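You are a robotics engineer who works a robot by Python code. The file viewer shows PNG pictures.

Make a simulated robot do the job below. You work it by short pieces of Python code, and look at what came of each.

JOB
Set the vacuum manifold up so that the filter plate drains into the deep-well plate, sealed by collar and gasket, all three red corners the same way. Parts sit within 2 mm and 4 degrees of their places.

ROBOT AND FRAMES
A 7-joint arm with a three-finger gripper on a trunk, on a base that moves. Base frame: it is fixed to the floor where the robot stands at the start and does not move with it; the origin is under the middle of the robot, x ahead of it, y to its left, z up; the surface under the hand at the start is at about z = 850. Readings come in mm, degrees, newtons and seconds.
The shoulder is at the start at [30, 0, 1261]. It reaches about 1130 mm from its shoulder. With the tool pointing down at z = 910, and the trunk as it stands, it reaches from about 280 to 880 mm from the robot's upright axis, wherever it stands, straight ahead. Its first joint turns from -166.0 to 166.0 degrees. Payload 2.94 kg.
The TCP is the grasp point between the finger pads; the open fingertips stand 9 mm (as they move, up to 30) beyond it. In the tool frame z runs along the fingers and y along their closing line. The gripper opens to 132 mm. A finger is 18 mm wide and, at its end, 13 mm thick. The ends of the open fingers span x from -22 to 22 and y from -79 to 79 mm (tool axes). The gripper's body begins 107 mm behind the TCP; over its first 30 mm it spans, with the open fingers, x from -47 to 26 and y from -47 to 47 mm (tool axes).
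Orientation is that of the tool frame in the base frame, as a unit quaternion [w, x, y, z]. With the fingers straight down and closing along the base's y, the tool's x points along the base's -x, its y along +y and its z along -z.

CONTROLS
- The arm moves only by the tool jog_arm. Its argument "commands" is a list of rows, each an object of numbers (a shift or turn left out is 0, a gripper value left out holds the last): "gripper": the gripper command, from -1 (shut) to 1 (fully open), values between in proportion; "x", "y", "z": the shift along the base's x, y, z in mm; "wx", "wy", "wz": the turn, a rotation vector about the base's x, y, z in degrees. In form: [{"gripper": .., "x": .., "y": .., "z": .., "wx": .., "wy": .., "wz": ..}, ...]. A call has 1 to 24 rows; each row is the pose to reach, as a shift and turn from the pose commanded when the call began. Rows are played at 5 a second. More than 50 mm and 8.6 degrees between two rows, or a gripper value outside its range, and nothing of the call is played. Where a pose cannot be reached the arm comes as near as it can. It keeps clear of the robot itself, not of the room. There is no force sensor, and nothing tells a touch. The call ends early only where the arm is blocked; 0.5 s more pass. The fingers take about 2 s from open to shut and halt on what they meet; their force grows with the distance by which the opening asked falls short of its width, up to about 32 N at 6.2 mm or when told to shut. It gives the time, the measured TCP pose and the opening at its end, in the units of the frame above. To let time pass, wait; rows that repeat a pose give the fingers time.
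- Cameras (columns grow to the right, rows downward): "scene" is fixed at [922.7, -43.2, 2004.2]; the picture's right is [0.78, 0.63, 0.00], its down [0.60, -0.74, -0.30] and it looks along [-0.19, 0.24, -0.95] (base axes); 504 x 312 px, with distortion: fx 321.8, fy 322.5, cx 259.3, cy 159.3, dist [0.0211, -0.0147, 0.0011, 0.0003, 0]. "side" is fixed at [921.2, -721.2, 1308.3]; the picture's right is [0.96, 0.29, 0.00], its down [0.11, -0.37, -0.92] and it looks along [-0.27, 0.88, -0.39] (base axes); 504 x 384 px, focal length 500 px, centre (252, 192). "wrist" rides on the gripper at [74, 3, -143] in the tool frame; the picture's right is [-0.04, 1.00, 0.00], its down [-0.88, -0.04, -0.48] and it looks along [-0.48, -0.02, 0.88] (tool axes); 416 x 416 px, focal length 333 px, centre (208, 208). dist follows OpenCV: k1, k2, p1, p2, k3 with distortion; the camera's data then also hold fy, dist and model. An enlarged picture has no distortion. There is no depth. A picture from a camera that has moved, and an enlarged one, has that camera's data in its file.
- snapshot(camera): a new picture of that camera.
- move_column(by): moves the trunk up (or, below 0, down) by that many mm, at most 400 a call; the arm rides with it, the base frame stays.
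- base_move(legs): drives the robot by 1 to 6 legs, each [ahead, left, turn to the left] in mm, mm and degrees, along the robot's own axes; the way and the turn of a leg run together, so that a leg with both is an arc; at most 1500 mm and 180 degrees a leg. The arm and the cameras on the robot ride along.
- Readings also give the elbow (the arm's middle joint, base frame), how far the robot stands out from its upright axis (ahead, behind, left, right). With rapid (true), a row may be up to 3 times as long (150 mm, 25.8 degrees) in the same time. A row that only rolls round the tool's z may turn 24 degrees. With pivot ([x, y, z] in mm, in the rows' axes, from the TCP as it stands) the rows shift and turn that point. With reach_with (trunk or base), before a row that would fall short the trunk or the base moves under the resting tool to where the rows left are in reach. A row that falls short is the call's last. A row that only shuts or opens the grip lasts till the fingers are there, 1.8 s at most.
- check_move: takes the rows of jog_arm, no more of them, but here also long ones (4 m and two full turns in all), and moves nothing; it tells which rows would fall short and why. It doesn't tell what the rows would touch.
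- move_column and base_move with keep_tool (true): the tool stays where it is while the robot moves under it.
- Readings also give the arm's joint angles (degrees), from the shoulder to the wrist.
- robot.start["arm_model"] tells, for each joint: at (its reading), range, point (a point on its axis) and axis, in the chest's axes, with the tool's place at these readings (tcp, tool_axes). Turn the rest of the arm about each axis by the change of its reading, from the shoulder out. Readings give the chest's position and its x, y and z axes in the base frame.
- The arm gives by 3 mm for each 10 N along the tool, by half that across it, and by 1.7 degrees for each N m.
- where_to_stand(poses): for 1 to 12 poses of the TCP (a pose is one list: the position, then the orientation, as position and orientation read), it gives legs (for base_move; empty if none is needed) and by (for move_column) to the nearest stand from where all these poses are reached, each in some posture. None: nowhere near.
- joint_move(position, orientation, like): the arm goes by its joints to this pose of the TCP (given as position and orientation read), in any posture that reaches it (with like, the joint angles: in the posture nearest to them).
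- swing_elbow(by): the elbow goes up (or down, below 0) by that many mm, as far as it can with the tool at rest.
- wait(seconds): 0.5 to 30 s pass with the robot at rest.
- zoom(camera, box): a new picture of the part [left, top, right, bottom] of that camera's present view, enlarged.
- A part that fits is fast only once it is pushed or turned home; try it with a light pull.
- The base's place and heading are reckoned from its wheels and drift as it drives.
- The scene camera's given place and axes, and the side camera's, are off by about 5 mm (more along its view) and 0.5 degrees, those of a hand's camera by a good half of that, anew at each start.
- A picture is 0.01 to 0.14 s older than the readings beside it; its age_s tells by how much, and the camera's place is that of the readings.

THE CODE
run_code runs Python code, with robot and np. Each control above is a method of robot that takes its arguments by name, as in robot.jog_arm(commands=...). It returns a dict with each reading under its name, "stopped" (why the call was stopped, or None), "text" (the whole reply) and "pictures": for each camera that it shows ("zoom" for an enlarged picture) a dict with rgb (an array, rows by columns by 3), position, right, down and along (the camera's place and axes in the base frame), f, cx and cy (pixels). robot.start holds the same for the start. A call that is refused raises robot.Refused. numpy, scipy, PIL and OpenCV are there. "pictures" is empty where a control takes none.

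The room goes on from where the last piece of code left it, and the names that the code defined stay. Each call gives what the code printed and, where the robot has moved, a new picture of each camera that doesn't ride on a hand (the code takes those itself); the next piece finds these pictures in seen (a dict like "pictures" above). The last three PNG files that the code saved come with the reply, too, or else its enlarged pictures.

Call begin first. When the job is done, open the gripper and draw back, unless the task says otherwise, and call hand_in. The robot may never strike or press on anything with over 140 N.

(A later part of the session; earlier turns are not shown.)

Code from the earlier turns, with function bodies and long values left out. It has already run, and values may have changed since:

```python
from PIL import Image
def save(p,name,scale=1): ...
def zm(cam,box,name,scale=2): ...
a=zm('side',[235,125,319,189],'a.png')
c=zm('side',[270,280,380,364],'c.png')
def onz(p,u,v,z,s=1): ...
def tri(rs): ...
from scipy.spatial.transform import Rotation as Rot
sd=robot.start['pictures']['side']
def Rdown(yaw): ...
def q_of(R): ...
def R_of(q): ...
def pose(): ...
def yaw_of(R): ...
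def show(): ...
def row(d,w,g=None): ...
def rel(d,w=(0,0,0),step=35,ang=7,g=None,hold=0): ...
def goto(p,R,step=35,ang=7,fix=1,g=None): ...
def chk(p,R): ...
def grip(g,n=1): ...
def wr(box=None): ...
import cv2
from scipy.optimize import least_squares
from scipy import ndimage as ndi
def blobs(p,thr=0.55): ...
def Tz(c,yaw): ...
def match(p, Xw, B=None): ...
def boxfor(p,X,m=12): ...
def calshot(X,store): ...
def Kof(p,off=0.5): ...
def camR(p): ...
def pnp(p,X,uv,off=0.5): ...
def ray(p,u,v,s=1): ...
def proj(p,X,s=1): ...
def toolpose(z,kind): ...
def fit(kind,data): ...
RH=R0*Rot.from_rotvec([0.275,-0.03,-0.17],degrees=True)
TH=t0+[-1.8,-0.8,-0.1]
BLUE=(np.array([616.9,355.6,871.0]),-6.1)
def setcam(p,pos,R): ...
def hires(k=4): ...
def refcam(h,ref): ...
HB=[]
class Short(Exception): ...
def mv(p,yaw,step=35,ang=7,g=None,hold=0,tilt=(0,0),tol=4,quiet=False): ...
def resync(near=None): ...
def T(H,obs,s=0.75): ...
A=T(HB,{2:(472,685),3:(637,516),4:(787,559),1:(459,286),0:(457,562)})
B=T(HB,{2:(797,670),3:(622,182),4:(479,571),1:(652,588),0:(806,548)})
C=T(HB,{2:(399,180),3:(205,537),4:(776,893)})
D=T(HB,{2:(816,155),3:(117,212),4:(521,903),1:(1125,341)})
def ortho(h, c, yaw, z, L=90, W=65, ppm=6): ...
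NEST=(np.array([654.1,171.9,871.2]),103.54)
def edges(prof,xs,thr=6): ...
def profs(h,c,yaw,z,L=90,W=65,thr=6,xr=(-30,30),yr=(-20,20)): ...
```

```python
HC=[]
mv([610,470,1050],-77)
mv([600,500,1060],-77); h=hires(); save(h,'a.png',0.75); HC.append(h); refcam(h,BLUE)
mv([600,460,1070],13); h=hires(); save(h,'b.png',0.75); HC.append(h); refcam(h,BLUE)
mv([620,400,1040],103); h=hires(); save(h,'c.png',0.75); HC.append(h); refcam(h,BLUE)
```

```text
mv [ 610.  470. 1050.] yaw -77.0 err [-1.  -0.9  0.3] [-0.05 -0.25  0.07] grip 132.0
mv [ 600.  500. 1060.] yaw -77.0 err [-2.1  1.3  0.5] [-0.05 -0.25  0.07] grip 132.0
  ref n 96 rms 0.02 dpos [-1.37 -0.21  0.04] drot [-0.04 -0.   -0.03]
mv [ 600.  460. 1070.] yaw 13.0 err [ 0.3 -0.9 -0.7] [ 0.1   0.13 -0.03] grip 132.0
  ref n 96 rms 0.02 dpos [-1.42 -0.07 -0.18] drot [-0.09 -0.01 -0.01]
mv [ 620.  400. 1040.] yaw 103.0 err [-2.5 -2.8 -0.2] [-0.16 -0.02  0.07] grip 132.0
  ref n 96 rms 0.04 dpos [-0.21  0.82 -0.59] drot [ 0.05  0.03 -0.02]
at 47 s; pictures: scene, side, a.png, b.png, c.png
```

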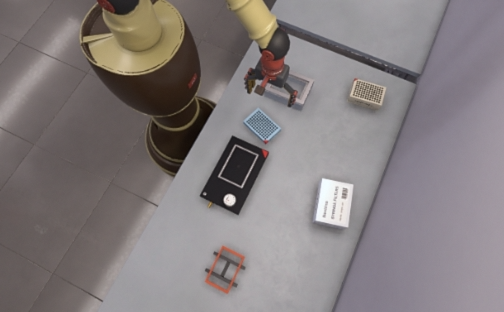

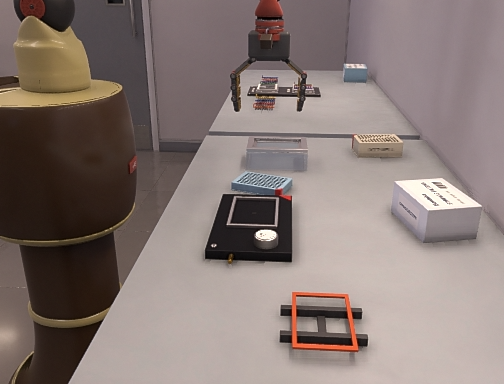

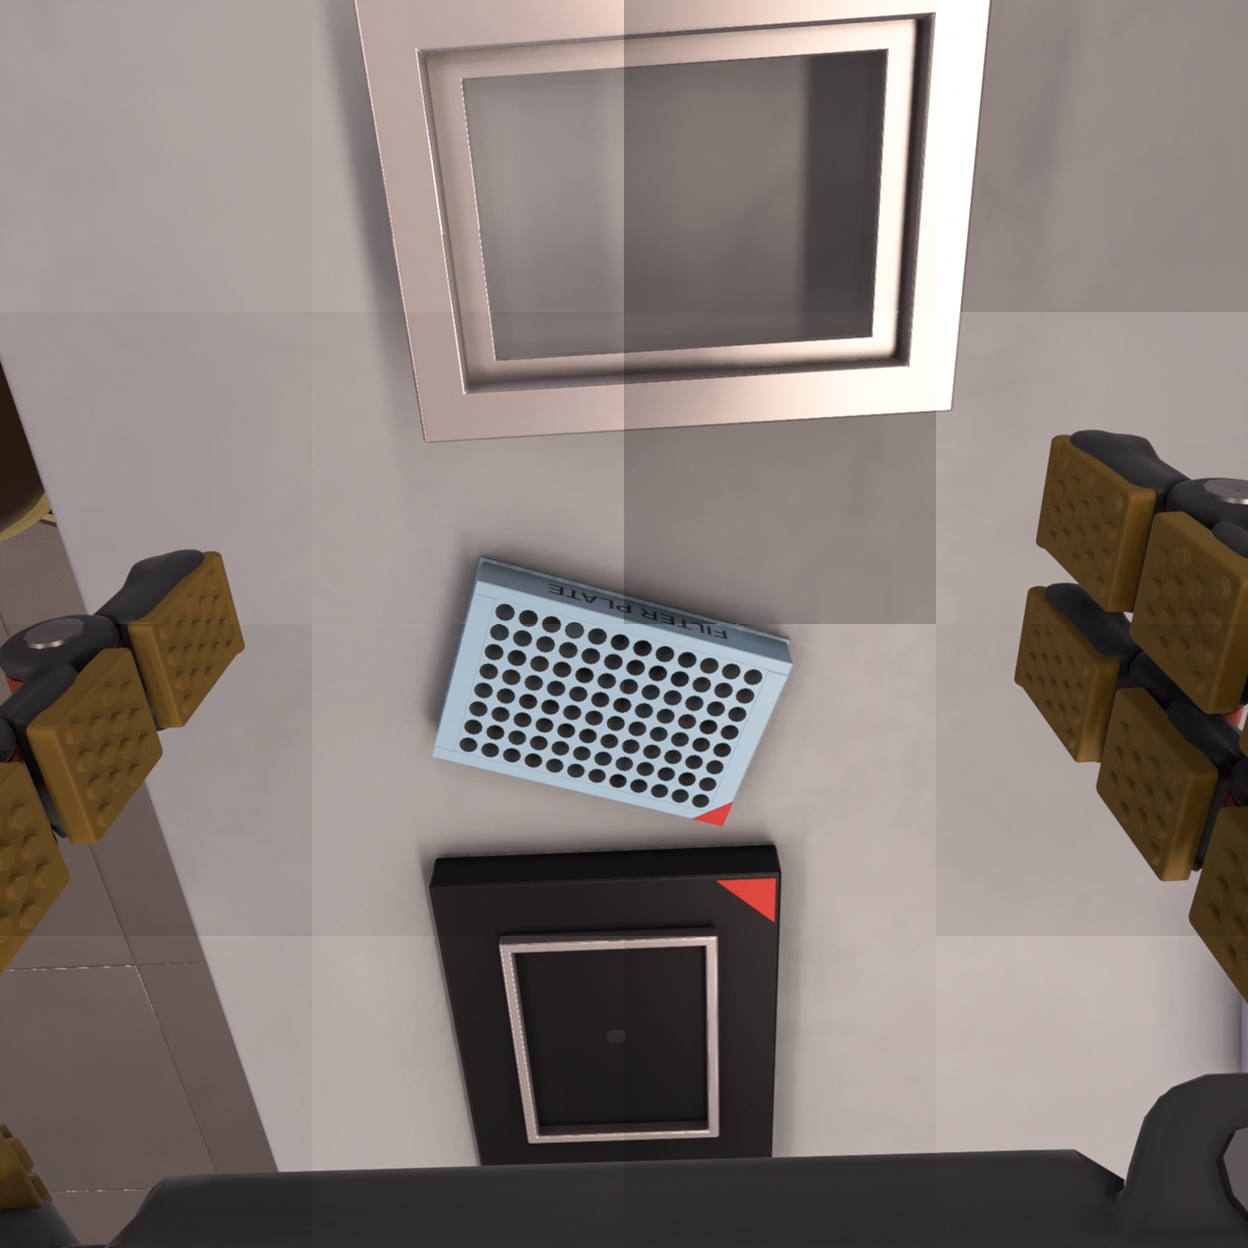

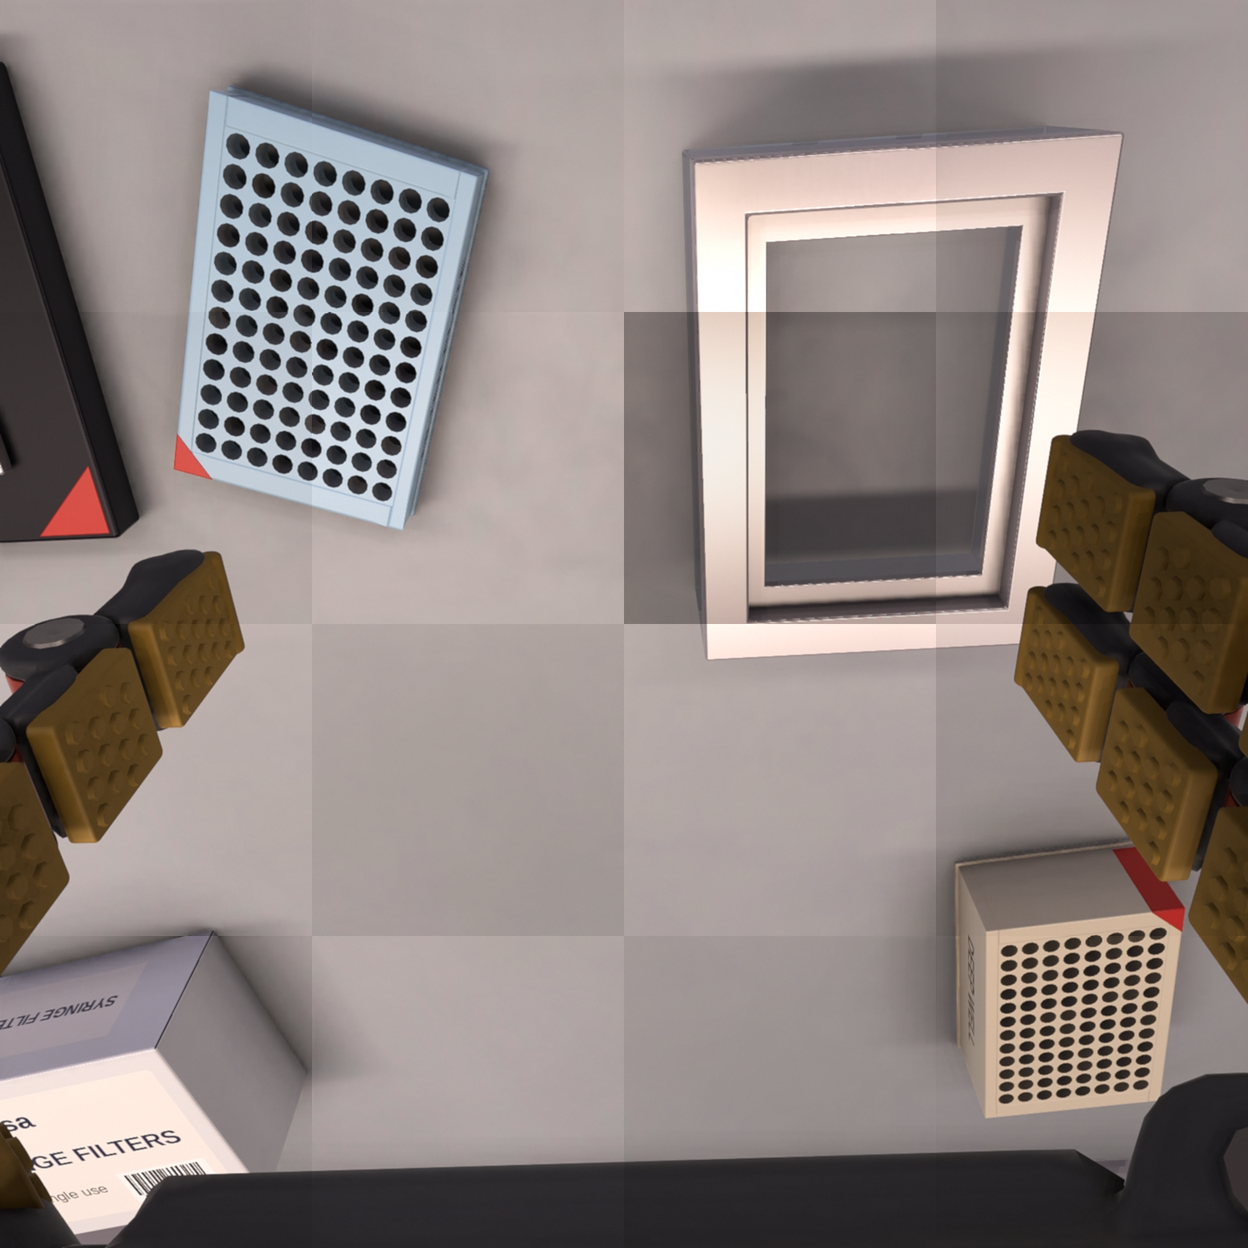

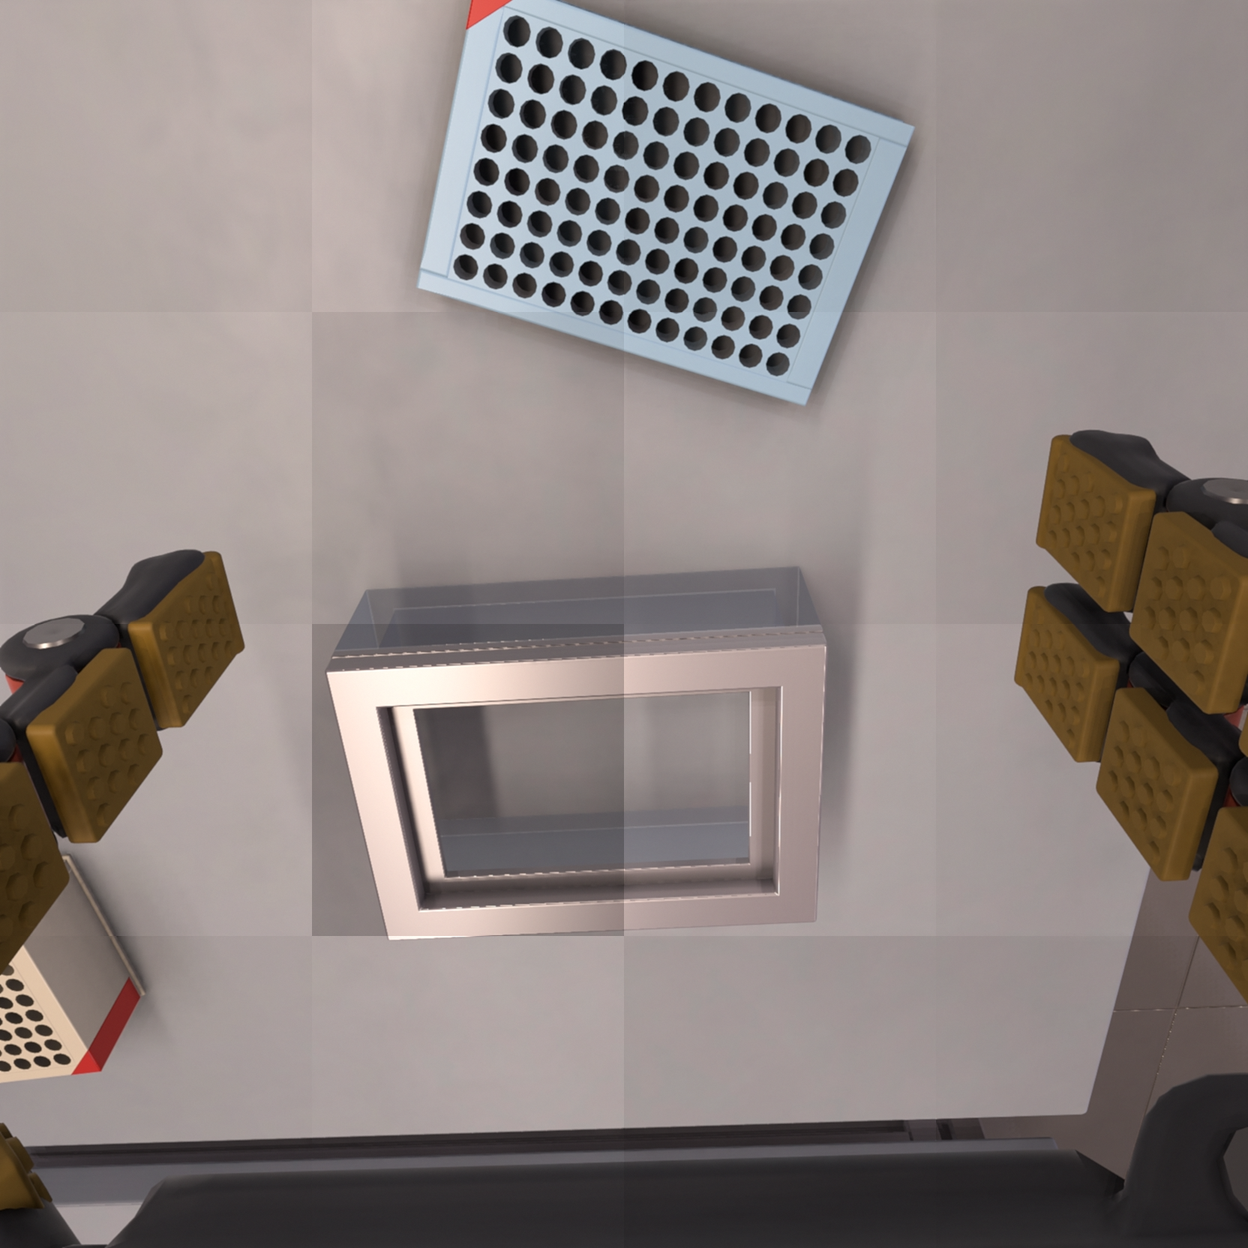

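```python
o=[T(HC,{0:(425,441),1:(694,163),2:(826,645)}),T(HC,{0:(951,409),1:(708,659),2:(328,673)}),T(HC,{1:(1122,134),2:(816,921)})]
rc=[T(HC,{0:(465,393),1:(746,214),2:(782,686)}),T(HC,{0:(909,365),1:(747,622),2:(377,707)}),T(HC,{0:(935,13),1:(1007,608),2:(419,910)}),T(HC,{0:(416,50),1:(1064,193),2:(777,893)})]
le=[T(HC,{0:(496,360),1:(766,241),2:(750,691)}),T(HC,{0:(872,336),1:(764,587),2:(414,709)}),T(HC,{0:(888,49),1:(982,575),2:(444,877)}),T(HC,{0:(461,79),1:(1022,226),2:(750,864)})]
def rect(q):
    q=np.array(q); c=q.mean(0); d=q[1]-q[0]+q[2]-q[3]; e=q[3]-q[0]+q[2]-q[1]
    y=(np.degrees(np.arctan2(d[1],d[0]))*np.linalg.norm(d)+(np.degrees(np.arctan2(e[1],e[0]))-90)%360*np.linalg.norm(e))/(np.linalg.norm(d)+np.linalg.norm(e))
    print('c',c,'L %.2f W %.2f yaw %.2f %.2f'%(np.linalg.norm(d)/2,np.linalg.norm(e)/2,np.degrees(np.arctan2(d[1],d[0])),np.degrees(np.arctan2(e[1],e[0]))-90)); return c,y
c_,y_=rect(rc); rect(le)
def loc(X,c,y): return Rot.from_euler('z',-y,degrees=True).apply(np.array(X)-c)
print(loc(o,c_,y_))
for zt in (849,850,851):
    print(zt,loc([onz(HC[2],u,v,zt,0.75) for u,v in [(367,591),(799,567),(395,609),(775,589)]],c_,y_))
for h in HC: profs(h,c_,y_,c_[2],L=90,W=68,thr=5)
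```

```text
[541.   466.52 909.48] [0.1, 0.2, 0.1]
[694.18 505.64 910.13] [0.4, 0.1, 0.4]
[512.4  579.03 910.38] [0.2, 0.2]
[551.05 483.58 909.91] [0.2, 0.2, 0.4]
[677.85 515.76 909.62] [0.3, 0.1, 0.2]
[656.27 601.47 909.48] [0.3, 0.2, 0.1]
[529.33 569.41 909.5 ] [0.3, 0.4, 0.3]
[558.07 492.54 900.63] [0.3, 0.1, 0.2]
[667.24 520.23 901.11] [0.3, 0.3, 0.4]
[649.33 592.57 900.57] [0.2, 0.3, 0.1]
[539.94 564.64 901.28] [0.1, 0.1, 0.1]
c [603.62 542.56 909.63] L 130.88 W 88.46 yaw 14.21 14.17
c [603.64 542.49 900.9 ] L 112.76 W 74.44 yaw 14.28 14.01
[[-79.35 -58.37  -0.14]
 [ 78.74 -57.98   0.5 ]
 [-79.5   57.72   0.75]]
849 [[ 79.94 -57.1  -60.63]
 [-80.37 -57.26 -60.63]
 [ 70.8  -49.   -60.63]
 [-71.66 -48.77 -60.63]]
850 [[ 79.63 -57.58 -59.63]
 [-80.2  -57.73 -59.63]
 [ 70.52 -49.5  -59.63]
 [-71.52 -49.27 -59.63]]
851 [[ 79.31 -58.05 -58.63]
 [-80.04 -58.21 -58.63]
 [ 70.23 -50.   -58.63]
 [-71.38 -49.77 -58.63]]
cam [-14.09  32.57 293.46]
  x: -79.44(+33) -78.82(-9) -66.06(+22) -65.46(-34) -64.52(-7) -63.48(+13) -55.65(+9) -55.08(-29) -14.78(-5) 54.37(+54) 61.11(-38) 62.80(+6) 64.70(+13) 65.73(+44) 79.07(-57) 79.79(+8)
  y: -58.94(-8) -58.25(+30) -44.45(-31) -43.64(-6) -40.28(+7) -35.37(-33) 37.21(+36) 43.25(-24) 44.36(+34) 49.69(-14) 52.17(-14)
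cam [-97.31 -75.99 303.03]
  x: -79.40(+27) -65.54(-41) -64.83(+30) -57.58(-43) -36.34(-5) 51.90(+31) 58.99(-15) 64.59(+15) 65.57(+25) 66.28(-9) 68.95(+7) 79.10(-27)
  y: -61.82(-6) -59.74(+8) -58.29(+48) -44.49(-48) -43.78(+50) -38.48(-51) 34.06(+51) 38.16(-8) 39.58(-9) 40.64(-11) 43.58(+13) 44.34(+43) 50.73(-25) 58.16(-28)
cam [ -25.38 -215.3   272.89]
  x: -79.44(+14) -78.79(-5) -66.07(+18) -65.41(-25) -64.49(-7) -63.63(+5) -55.88(+15) -55.24(-27) 53.83(+45) 60.35(-24) 62.29(+7) 64.62(+10) 65.68(+37) 79.01(-38) 79.79(+5)
  y: -66.22(+9) -63.76(+5) -63.06(-6) -59.09(+14) -58.22(+25) -44.56(-23) -43.88(+19) -43.02(-22) 28.86(+17) 29.85(-9) 31.11(-5) 43.28(+20) 44.28(+10) 45.06(-11) 58.03(-10)
at 47 s; pictures: none, as the robot has not moved
```

```python
COL=(np.array([603.5,542.4,909.7]),14.2)
HG=[]
mv([700,150,1080],103)
mv([845,-130,1050],103)
mv([845,-130,950],103); h=hires(); save(h,'a.png',0.75); HG.append(h)
mv([835,-135,950],13); h=hires(); save(h,'b.png',0.75); HG.append(h)
mv([843,-130,950],-77); h=hires(); save(h,'c.png',0.75); HG.append(h)
```

```text
mv [ 700.  150. 1080.] yaw 103.0 err [ 0.2 -1.3  0.2] [-0.2   0.3  -0.02] grip 132.0
mv [ 845. -130. 1050.] yaw 103.0 err [ 0.1 -3.  -2.6] [-0.11  0.23 -0.02] grip 132.0
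mv [ 845. -130.  950.] yaw 103.0 err [ 0.7 -0.2 -0.3] [-0.18  0.14 -0.02] grip 132.0
mv [ 835. -135.  950.] yaw 13.0 err [-1.9 -2.6 -0.5] [ 0.21  0.14 -0.26] grip 132.0
mv [ 843. -130.  950.] yaw -77.0 err [ 0.1 -0.8 -0.9] [0.07 0.09 0.07] grip 132.0
at 61 s; pictures: scene, side, a.png, b.png, c.png
```

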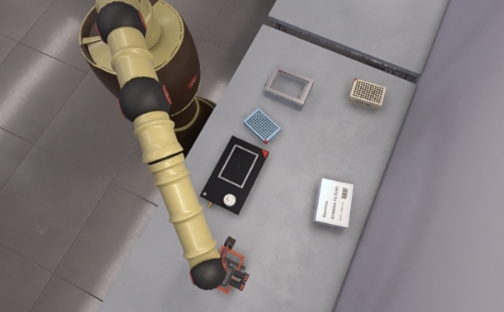

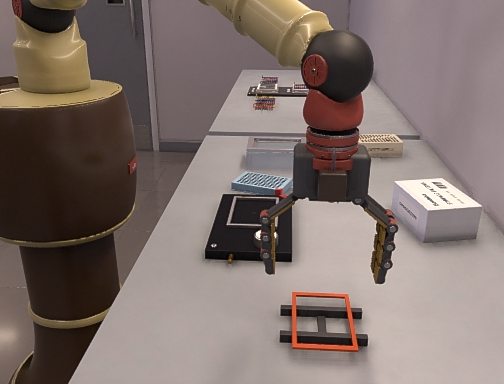

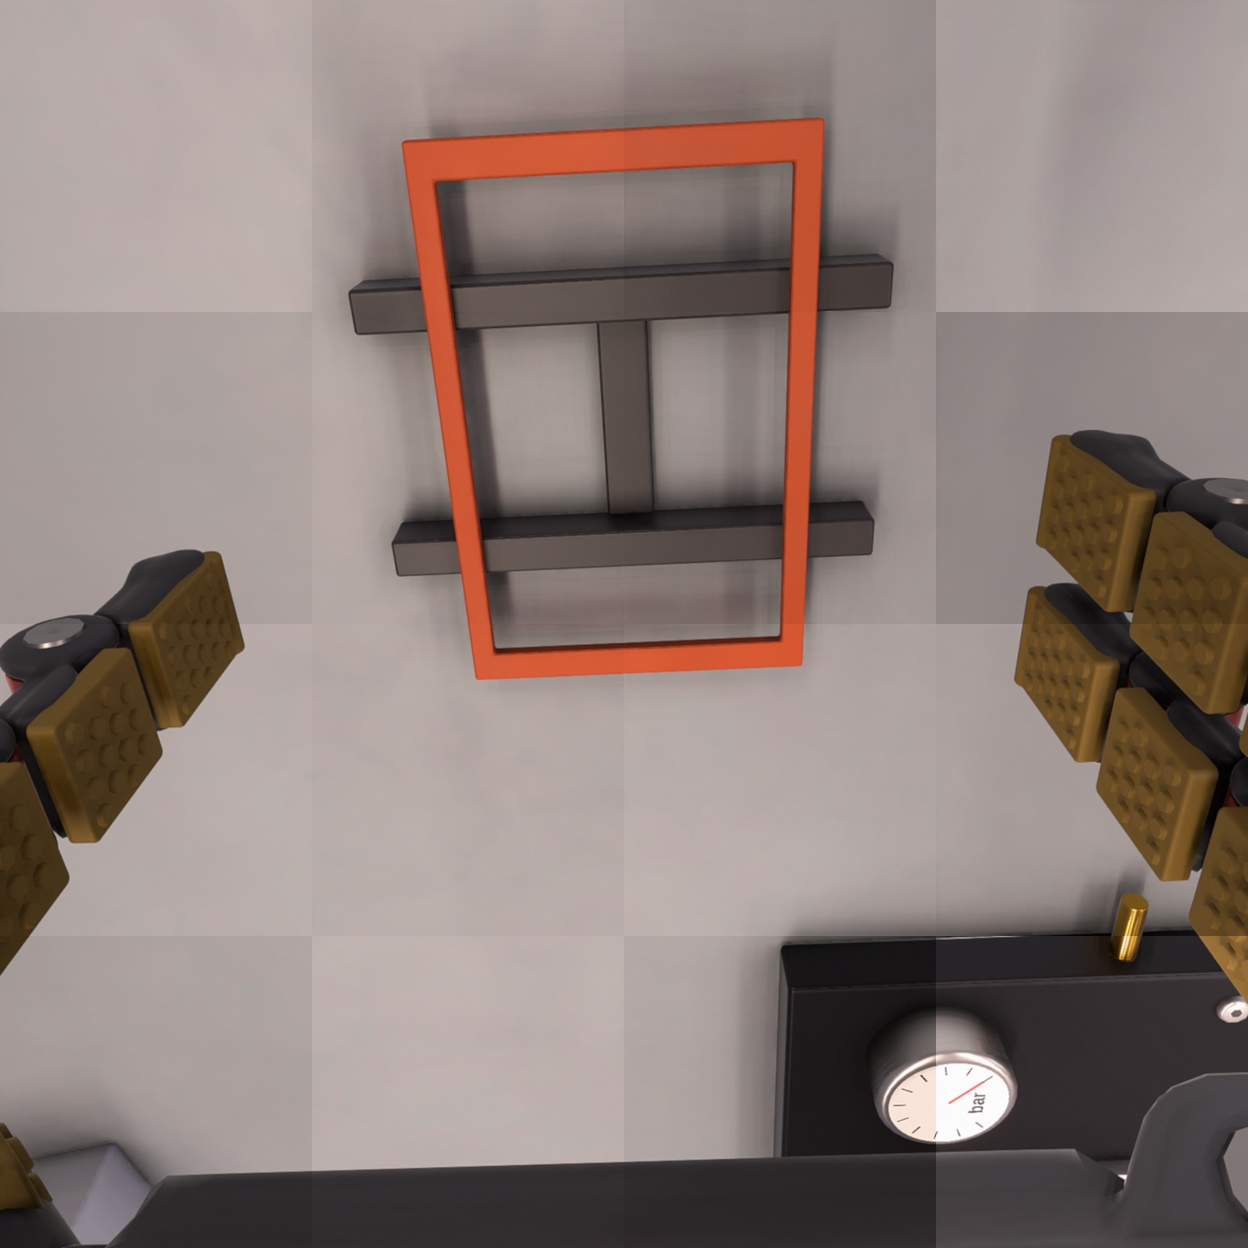

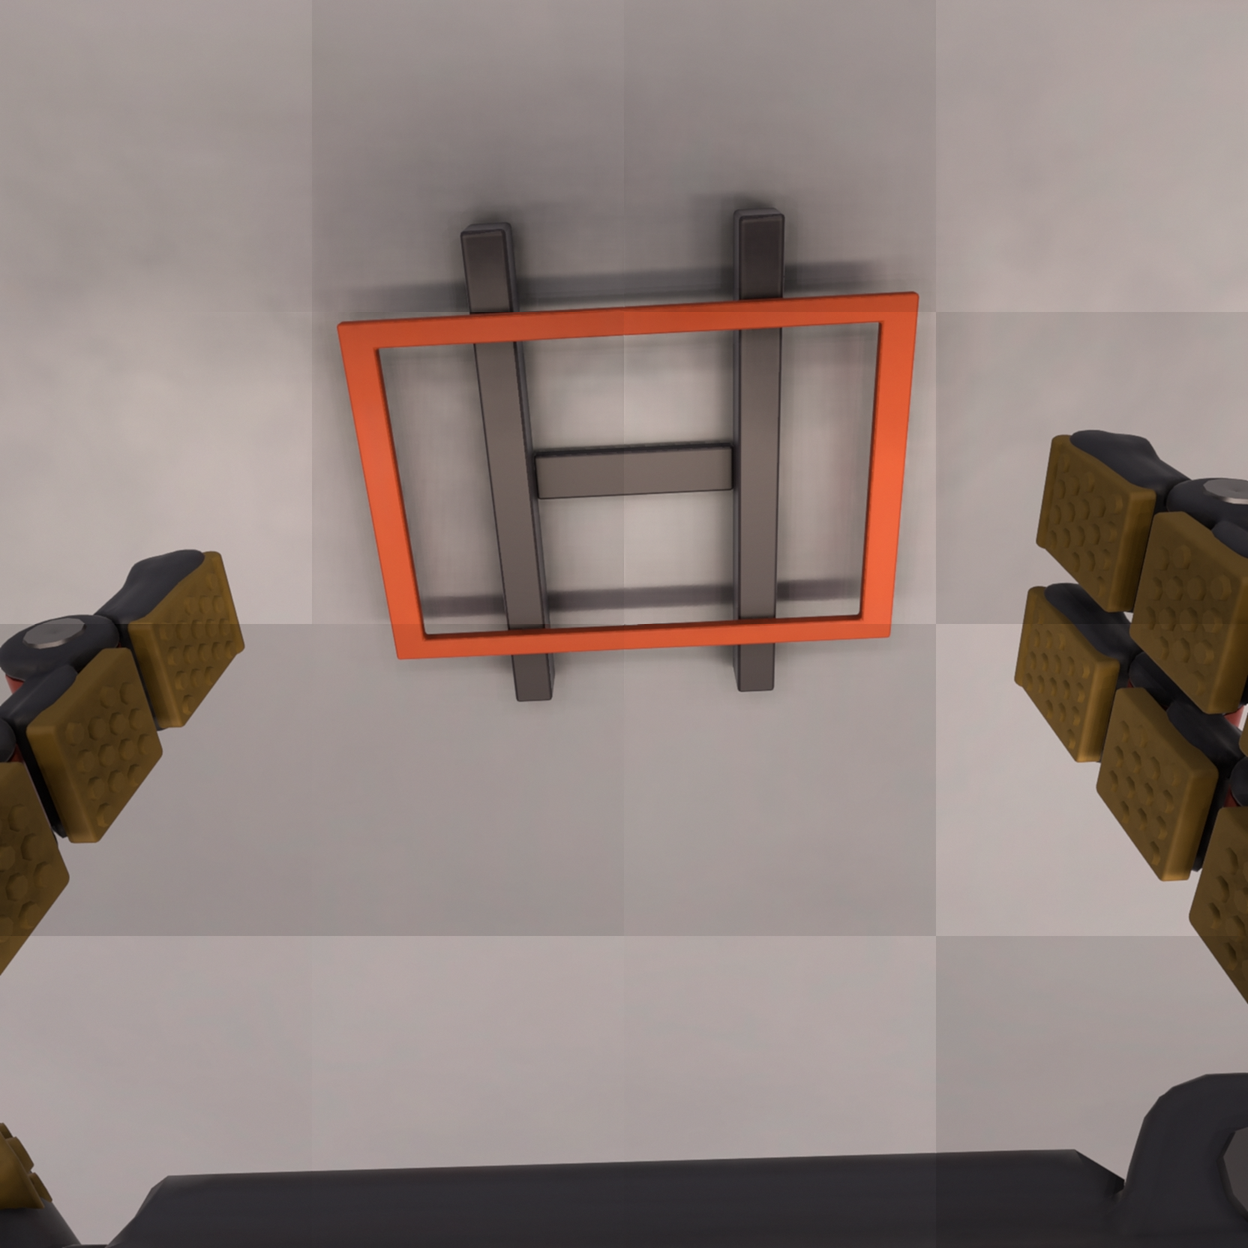

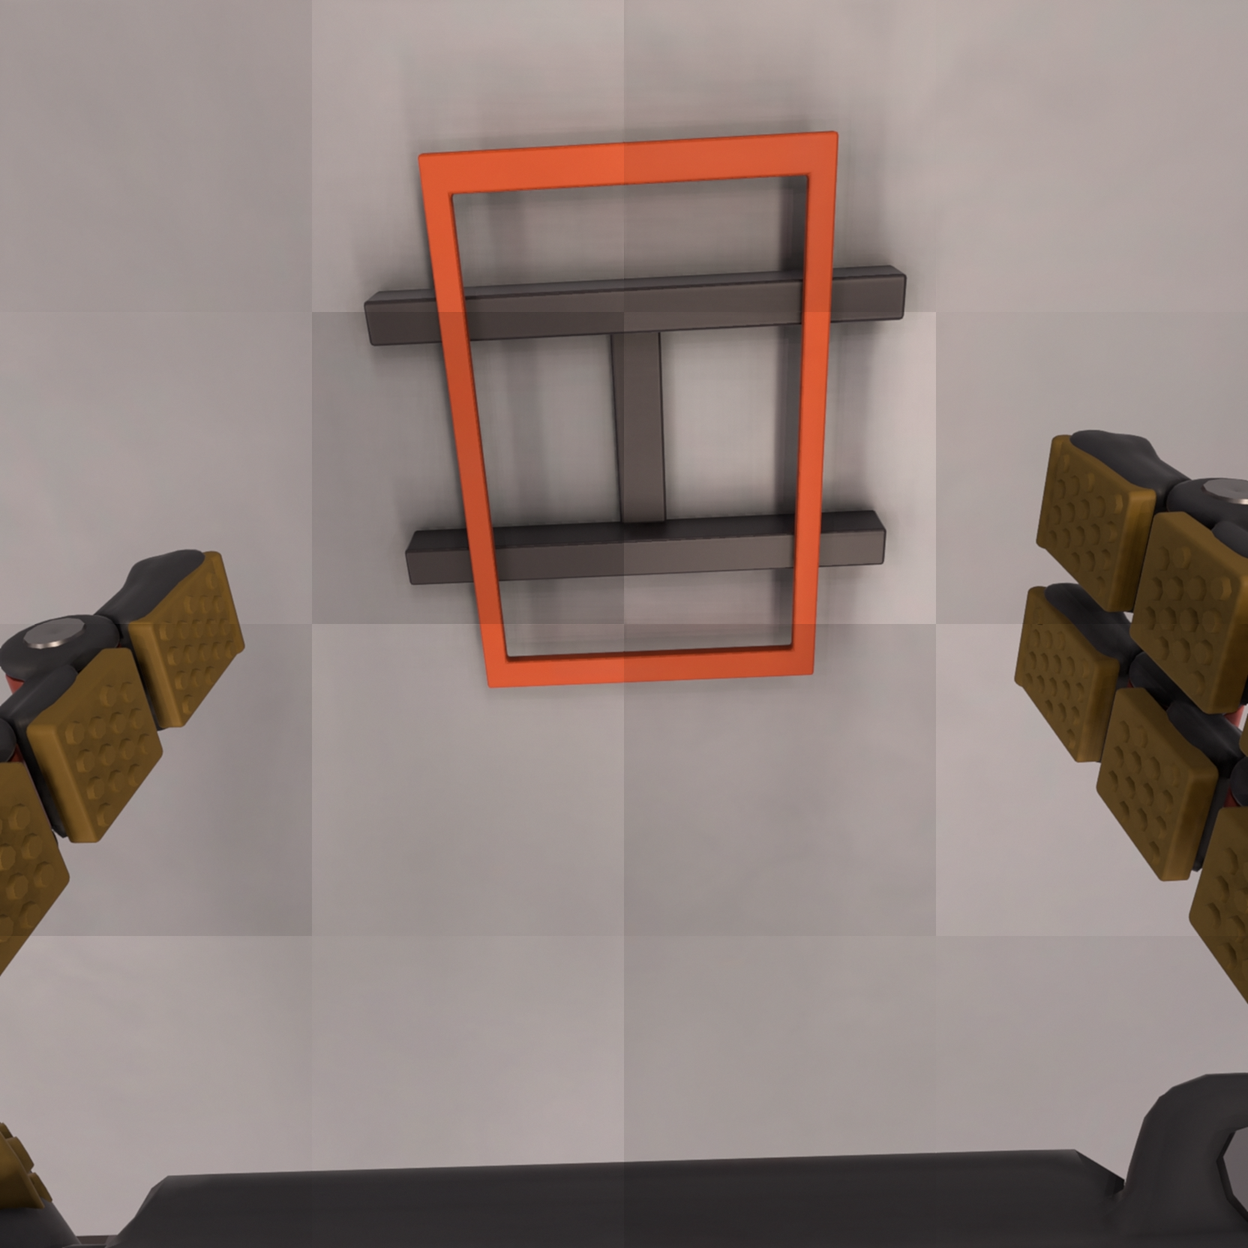

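```python
gq=[T(HG,{0:(403,142),1:(397,659),2:(813,674)}),T(HG,{0:(475,679),1:(890,636),2:(838,132)}),T(HG,{0:(802,665),1:(919,293),2:(418,155)}),T(HG,{0:(824,119),1:(337,324),2:(488,687)})]
gc,gy=rect(gq)
gi=[T(HG,{0:(434,181),1:(424,638),2:(792,649)}),T(HG,{0:(493,653),1:(861,618),2:(810,174)}),T(HG,{0:(782,641),1:(882,321),2:(451,193)}),T(HG,{0:(795,161),1:(375,348),2:(506,660)})]
rect(gi)
bars=[T(HG,{0:(349,292),1:(516,701),2:(884,564)}),T(HG,{0:(355,334),1:(551,699),2:(885,531)}),T(HG,{0:(392,543),1:(738,691),2:(904,318)}),T(HG,{0:(397,576),1:(773,689),2:(906,275)})]
print(loc(bars,gc,gy))
FG={}
for g in (1,0.75,0.5,0.3,0.0):
    w_=grip(g,2); z=robot.zoom(camera='side',box=[250,170,410,310])['pictures']['zoom']; hh=hires(2)
    FG[g]=(w_,z,hh,pose()); print(g,w_,pose()[0])
save(FG[1][1],'a.png',2);save(FG[0.3][1],'b.png',2);save(FG[0.3][2],'c.png',1.5)
```

```text
[ 902.37 -184.73  866.79] [0.3, 0.5, 0.4]
[872.7  -59.98 866.49] [0.5, 0.5, 0.2]
[789.16 -80.17 867.11] [0.3, 0.3, 0.2]
[ 818.95 -204.57  866.98] [0.2, 0.3, 0.2]
c [ 845.8  -132.36  866.84] L 128.07 W 85.85 yaw 103.42 -256.52
[ 895.27 -178.57  866.26] [0.4, 0.5, 0.3]
[869.14 -68.66 866.24] [0.6, 0.6, 0.3]
[796.36 -86.17 867.  ] [0.4, 0.4, 0.4]
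[ 822.65 -195.97  866.42] [0.2, 0.2, 0.1]
c [ 845.85 -132.34  866.48] L 112.94 W 74.77 yaw 103.42 -256.50
[ 912.35 -152.32  862.83] [0.5, 0.7, 0.4]
[ 910.06 -143.35  862.95] [0.6, 0.6, 0.3]
[898.28 -93.49 862.81] [0.6, 0.7, 0.4]
[896.08 -84.47 862.63] [0.6, 0.6, 0.2]
[[-34.88 -60.08  -4.01]
 [-25.63 -59.95  -3.89]
 [ 25.6  -60.08  -4.03]
 [ 34.89 -60.04  -4.21]]
1 132.0 [ 843.  -130.9  949. ]
0.75 115.9 [ 843.1 -130.5  950. ]
0.5 98.8 [ 843.  -130.8  949.8]
0.3 86.1 [ 843.  -132.   950.1]
0.0 65.8 [ 843.4 -131.3  950.1]
at 66 s; pictures: scene, side, a.png, b.png, c.png
```

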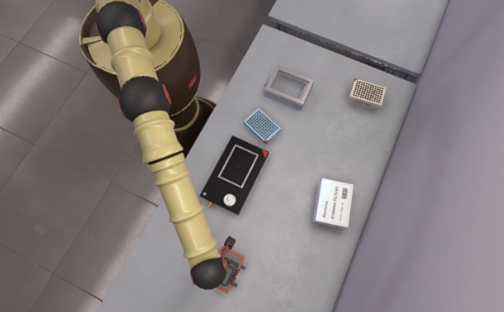

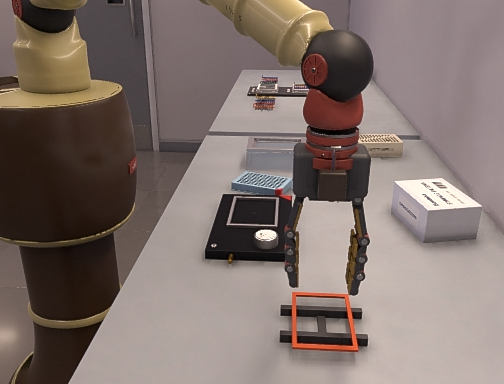

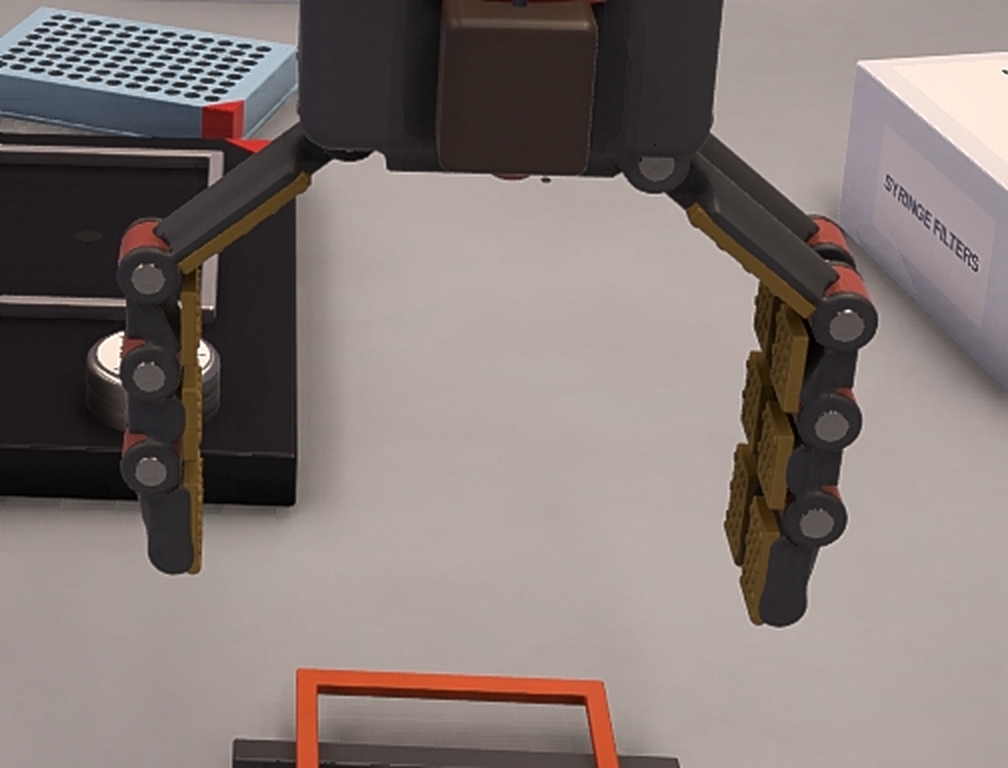

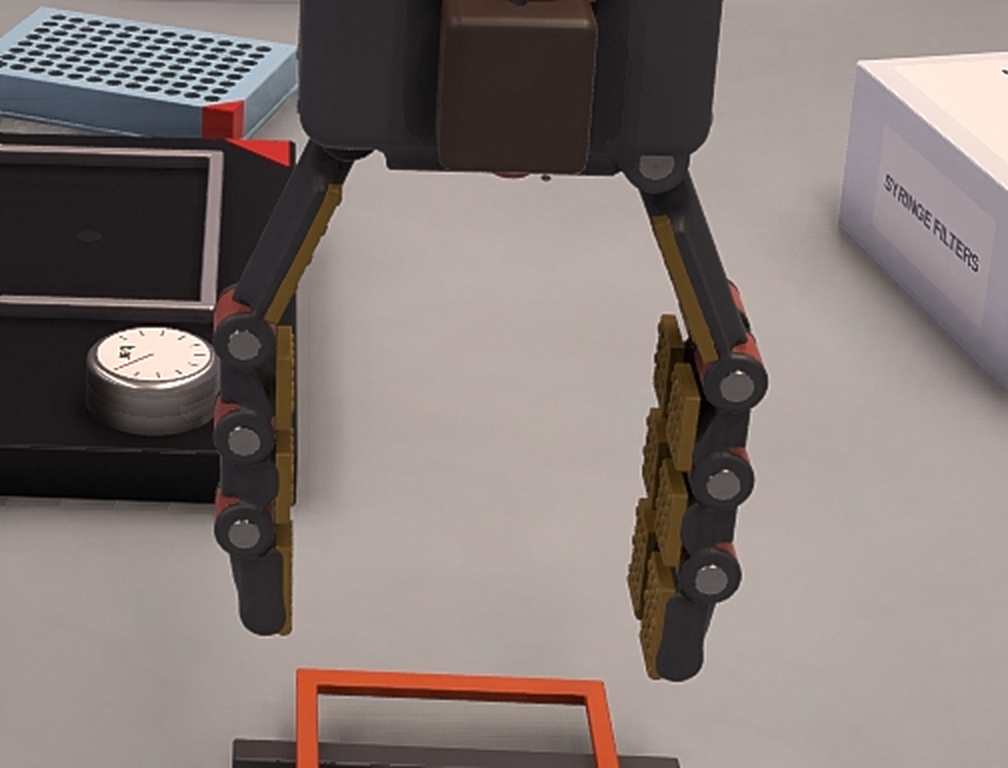

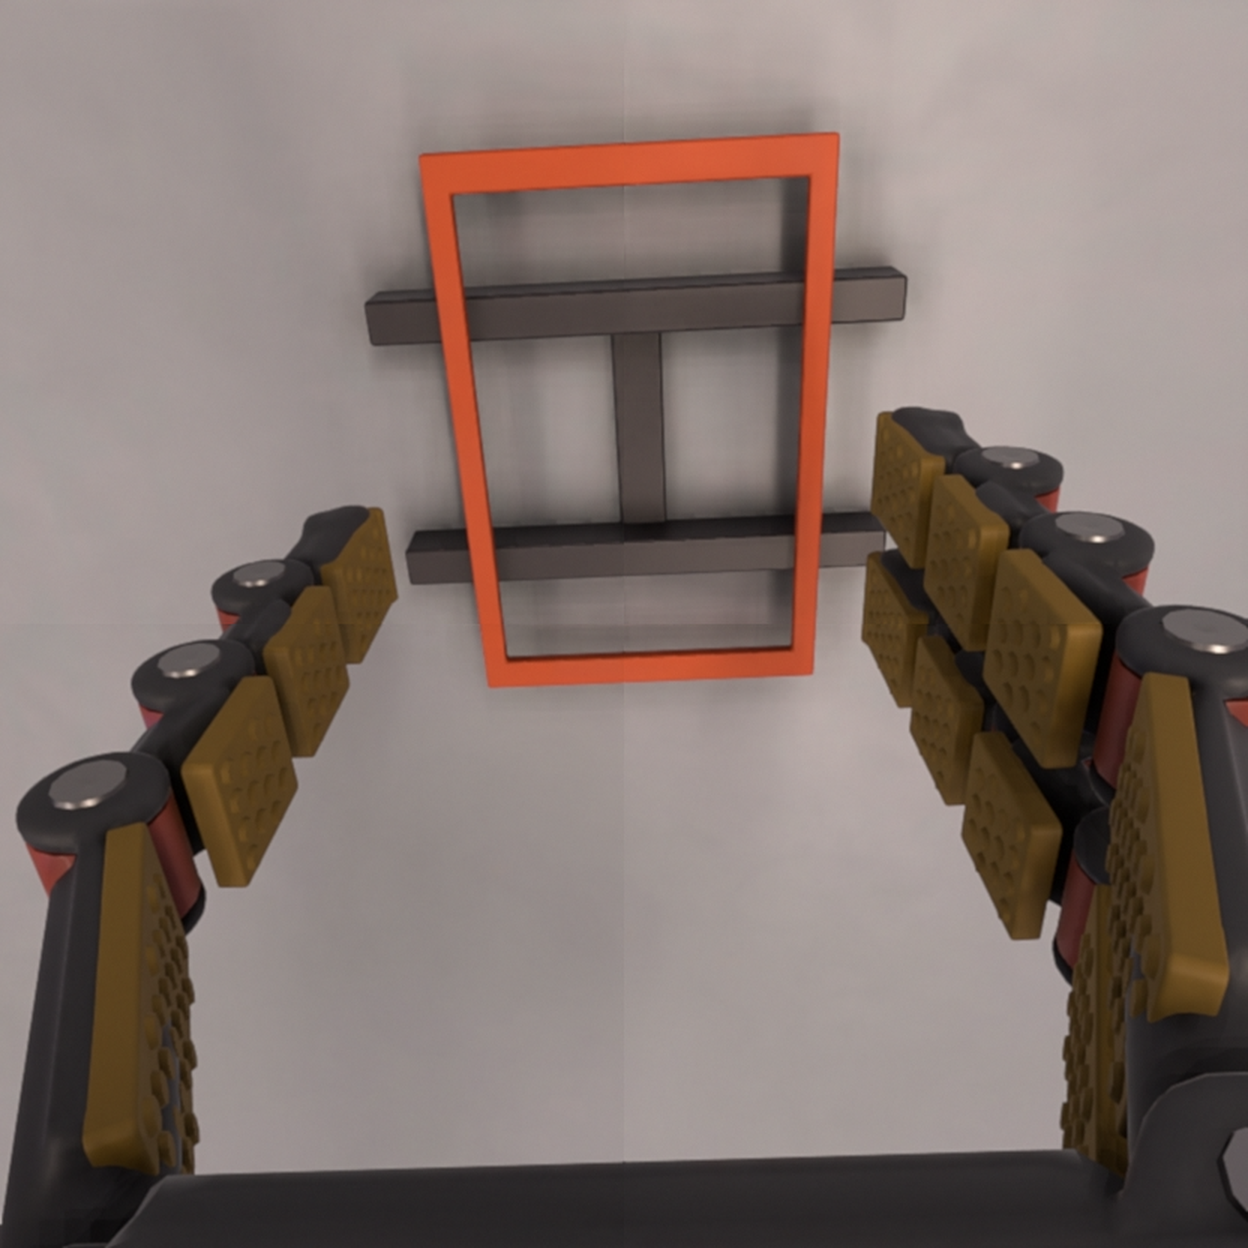

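```python
GAS=(np.array([845.8,-132.35,866.8]),103.45)
def W(ob,pts): return Rot.from_euler('z',ob[1],degrees=True).apply(np.array(pts,float))+ob[0]
obs=[(c,(205,109),W(GAS,[63.9,42.75,0])),(c,(716,129),W(GAS,[63.9,-42.75,0])),(c,(808,642),W(GAS,[-63.9,-42.75,0])),(c,(207,614),W(GAS,[-63.9,42.75,0])),
(a,(172,133),W(COL,[-79,58,0])),(a,(851,145),W(COL,[79,58,0])),(a,(872,297),W(COL,[79,-58,0])),(a,(137,284),W(COL,[-79,-58,0])),(a,(862,550),W(COL,[79,-58,-59])),(a,(137,536),W(COL,[-79,-58,-59])),
(FG[0.3][1],(292,142),np.array([704.27,283.47,871.5])),(FG[0.3][1],(227,141),np.array([679.33,277.34,871.5])),(FG[0.3][1],(289,166),np.array([710.3,258.45,871.5])),(FG[0.3][1],(89,236),np.array([654.1,171.9,871.3]))]
SP0=np.array(sd['position'],float);SR0=camR(sd)
def sidefix(p,x=None):
    if x is None:x=SX
    q=dict(p); setcam(q,SP0+x[:3],SR0*Rot.from_rotvec(x[3:],degrees=True)); return q
def res(x): return np.r_[np.concatenate([(proj(sidefix(p,x),X,2)[0]-uv)/p['f']*1000 for p,uv,X in obs]),x[:3]/10]
s=least_squares(res,np.zeros(6)); SX=s.x; print(SX, s.fun)
def intool(p,u,v,s,ps,axis,val):
    o,d=ray(p,u,v,s); o=ps[1].inv().apply(o-ps[0]); d=ps[1].inv().apply(d); return o+d*(val-o[axis])/d[axis]
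ps=(np.mean([FG[g][3][0] for g in FG],0),Rdown(-77))
print(ps[0])
for g,pts in {1:[(150,470),(197,573),(148,279)],0.3:[(244,533),(288,634),(243,343)]}.items():
    print(g,[intool(sidefix(FG[g][1]),u,v,2,ps,0,-9) for u,v in pts])
for g,pts in {1:[(816,521),(756,623),(846,325)],0.3:[(711,579),(653,677),(736,385)]}.items():
    print(g,[intool(sidefix(FG[g][1]),u,v,2,ps,0,-22) for u,v in pts])
# wrist view: pad tip corners on the pad plane
hp=dict(f=FG[0.3][2]['f'],cx=416,cy=416); setcam(hp,TH,RH)
I=(np.zeros(3),Rot.identity())
print([intool(hp,u,v,1.5,I,1,-43.5) for u,v in [(383,509),(398,597),(356,660)]])
print([intool(hp,u,v,1.5,I,1,43.5) for u,v in [(878,414),(873,505),(868,555),(862,633)]])
hp4=dict(f=HG[0]['f'],cx=832,cy=832); setcam(hp4,TH,RH)
print([intool(hp4,u,v,.75,I,1,-66.5) for u,v in [(219,553),(244,647)]],[intool(hp4,u,v,.75,I,1,66.5) for u,v in [(1052,437),(1036,543),(1029,590),(1015,680)]])
save(FG[0.75][1],'a.png',2);save(FG[0.5][1],'b.png',2);save(FG[0.0][1],'c.png',2)
```

```text
[ 2.51 -2.22 -4.76  0.41 -0.1  -0.15] [-2.35  0.42 -1.93  0.3   1.56  0.4  -0.23  0.7  -0.56  0.97 -2.16  0.64
 -0.94  0.06  0.85  0.13 -1.54  1.28  1.06  1.27 -0.26 -1.89  0.92 -2.29
  2.33 -1.09  3.27 -1.09  0.25 -0.22 -0.48]
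[ 843.1 -131.1  949.8]
1 [array([ -9.  , -79.14, -19.42]), array([ -9.  , -67.15,   9.17]), array([ -9.  , -80.23, -71.01])]
0.3 [array([ -9.  , -55.83,  -2.77]), array([ -9.  , -44.16,  25.74]), array([ -9.  , -57.37, -54.94])]
1 [array([-22.  ,  78.53, -19.96]), array([-22.  ,  67.31,   8.71]), array([-22.  ,  79.96, -71.56])]
0.3 [array([-22.  ,  55.61,  -3.  ]), array([-22.  ,  44.22,  25.18]), array([-22.  ,  56.69, -55.17])]
[array([  8.19, -43.5 ,  23.21]), array([ -9.51, -43.5 ,  23.54]), array([ -5.53, -43.5 ,  -6.66])]
[array([21.56, 43.5 , 24.5 ]), array([ 5.61, 43.5 , 22.8 ]), array([-4.38, 43.5 , 23.45]), array([-20.46,  43.5 ,  23.17])]
[array([  8.46, -66.5 ,   5.51]), array([ -9.38, -66.5 ,   5.96])] [array([22.03, 66.5 ,  7.23]), array([ 4.41, 66.5 ,  6.6 ]), array([-3.96, 66.5 ,  6.26]), array([-21.23,  66.5 ,   5.81])]
at 66 s; pictures: a.png, b.png, c.png
```

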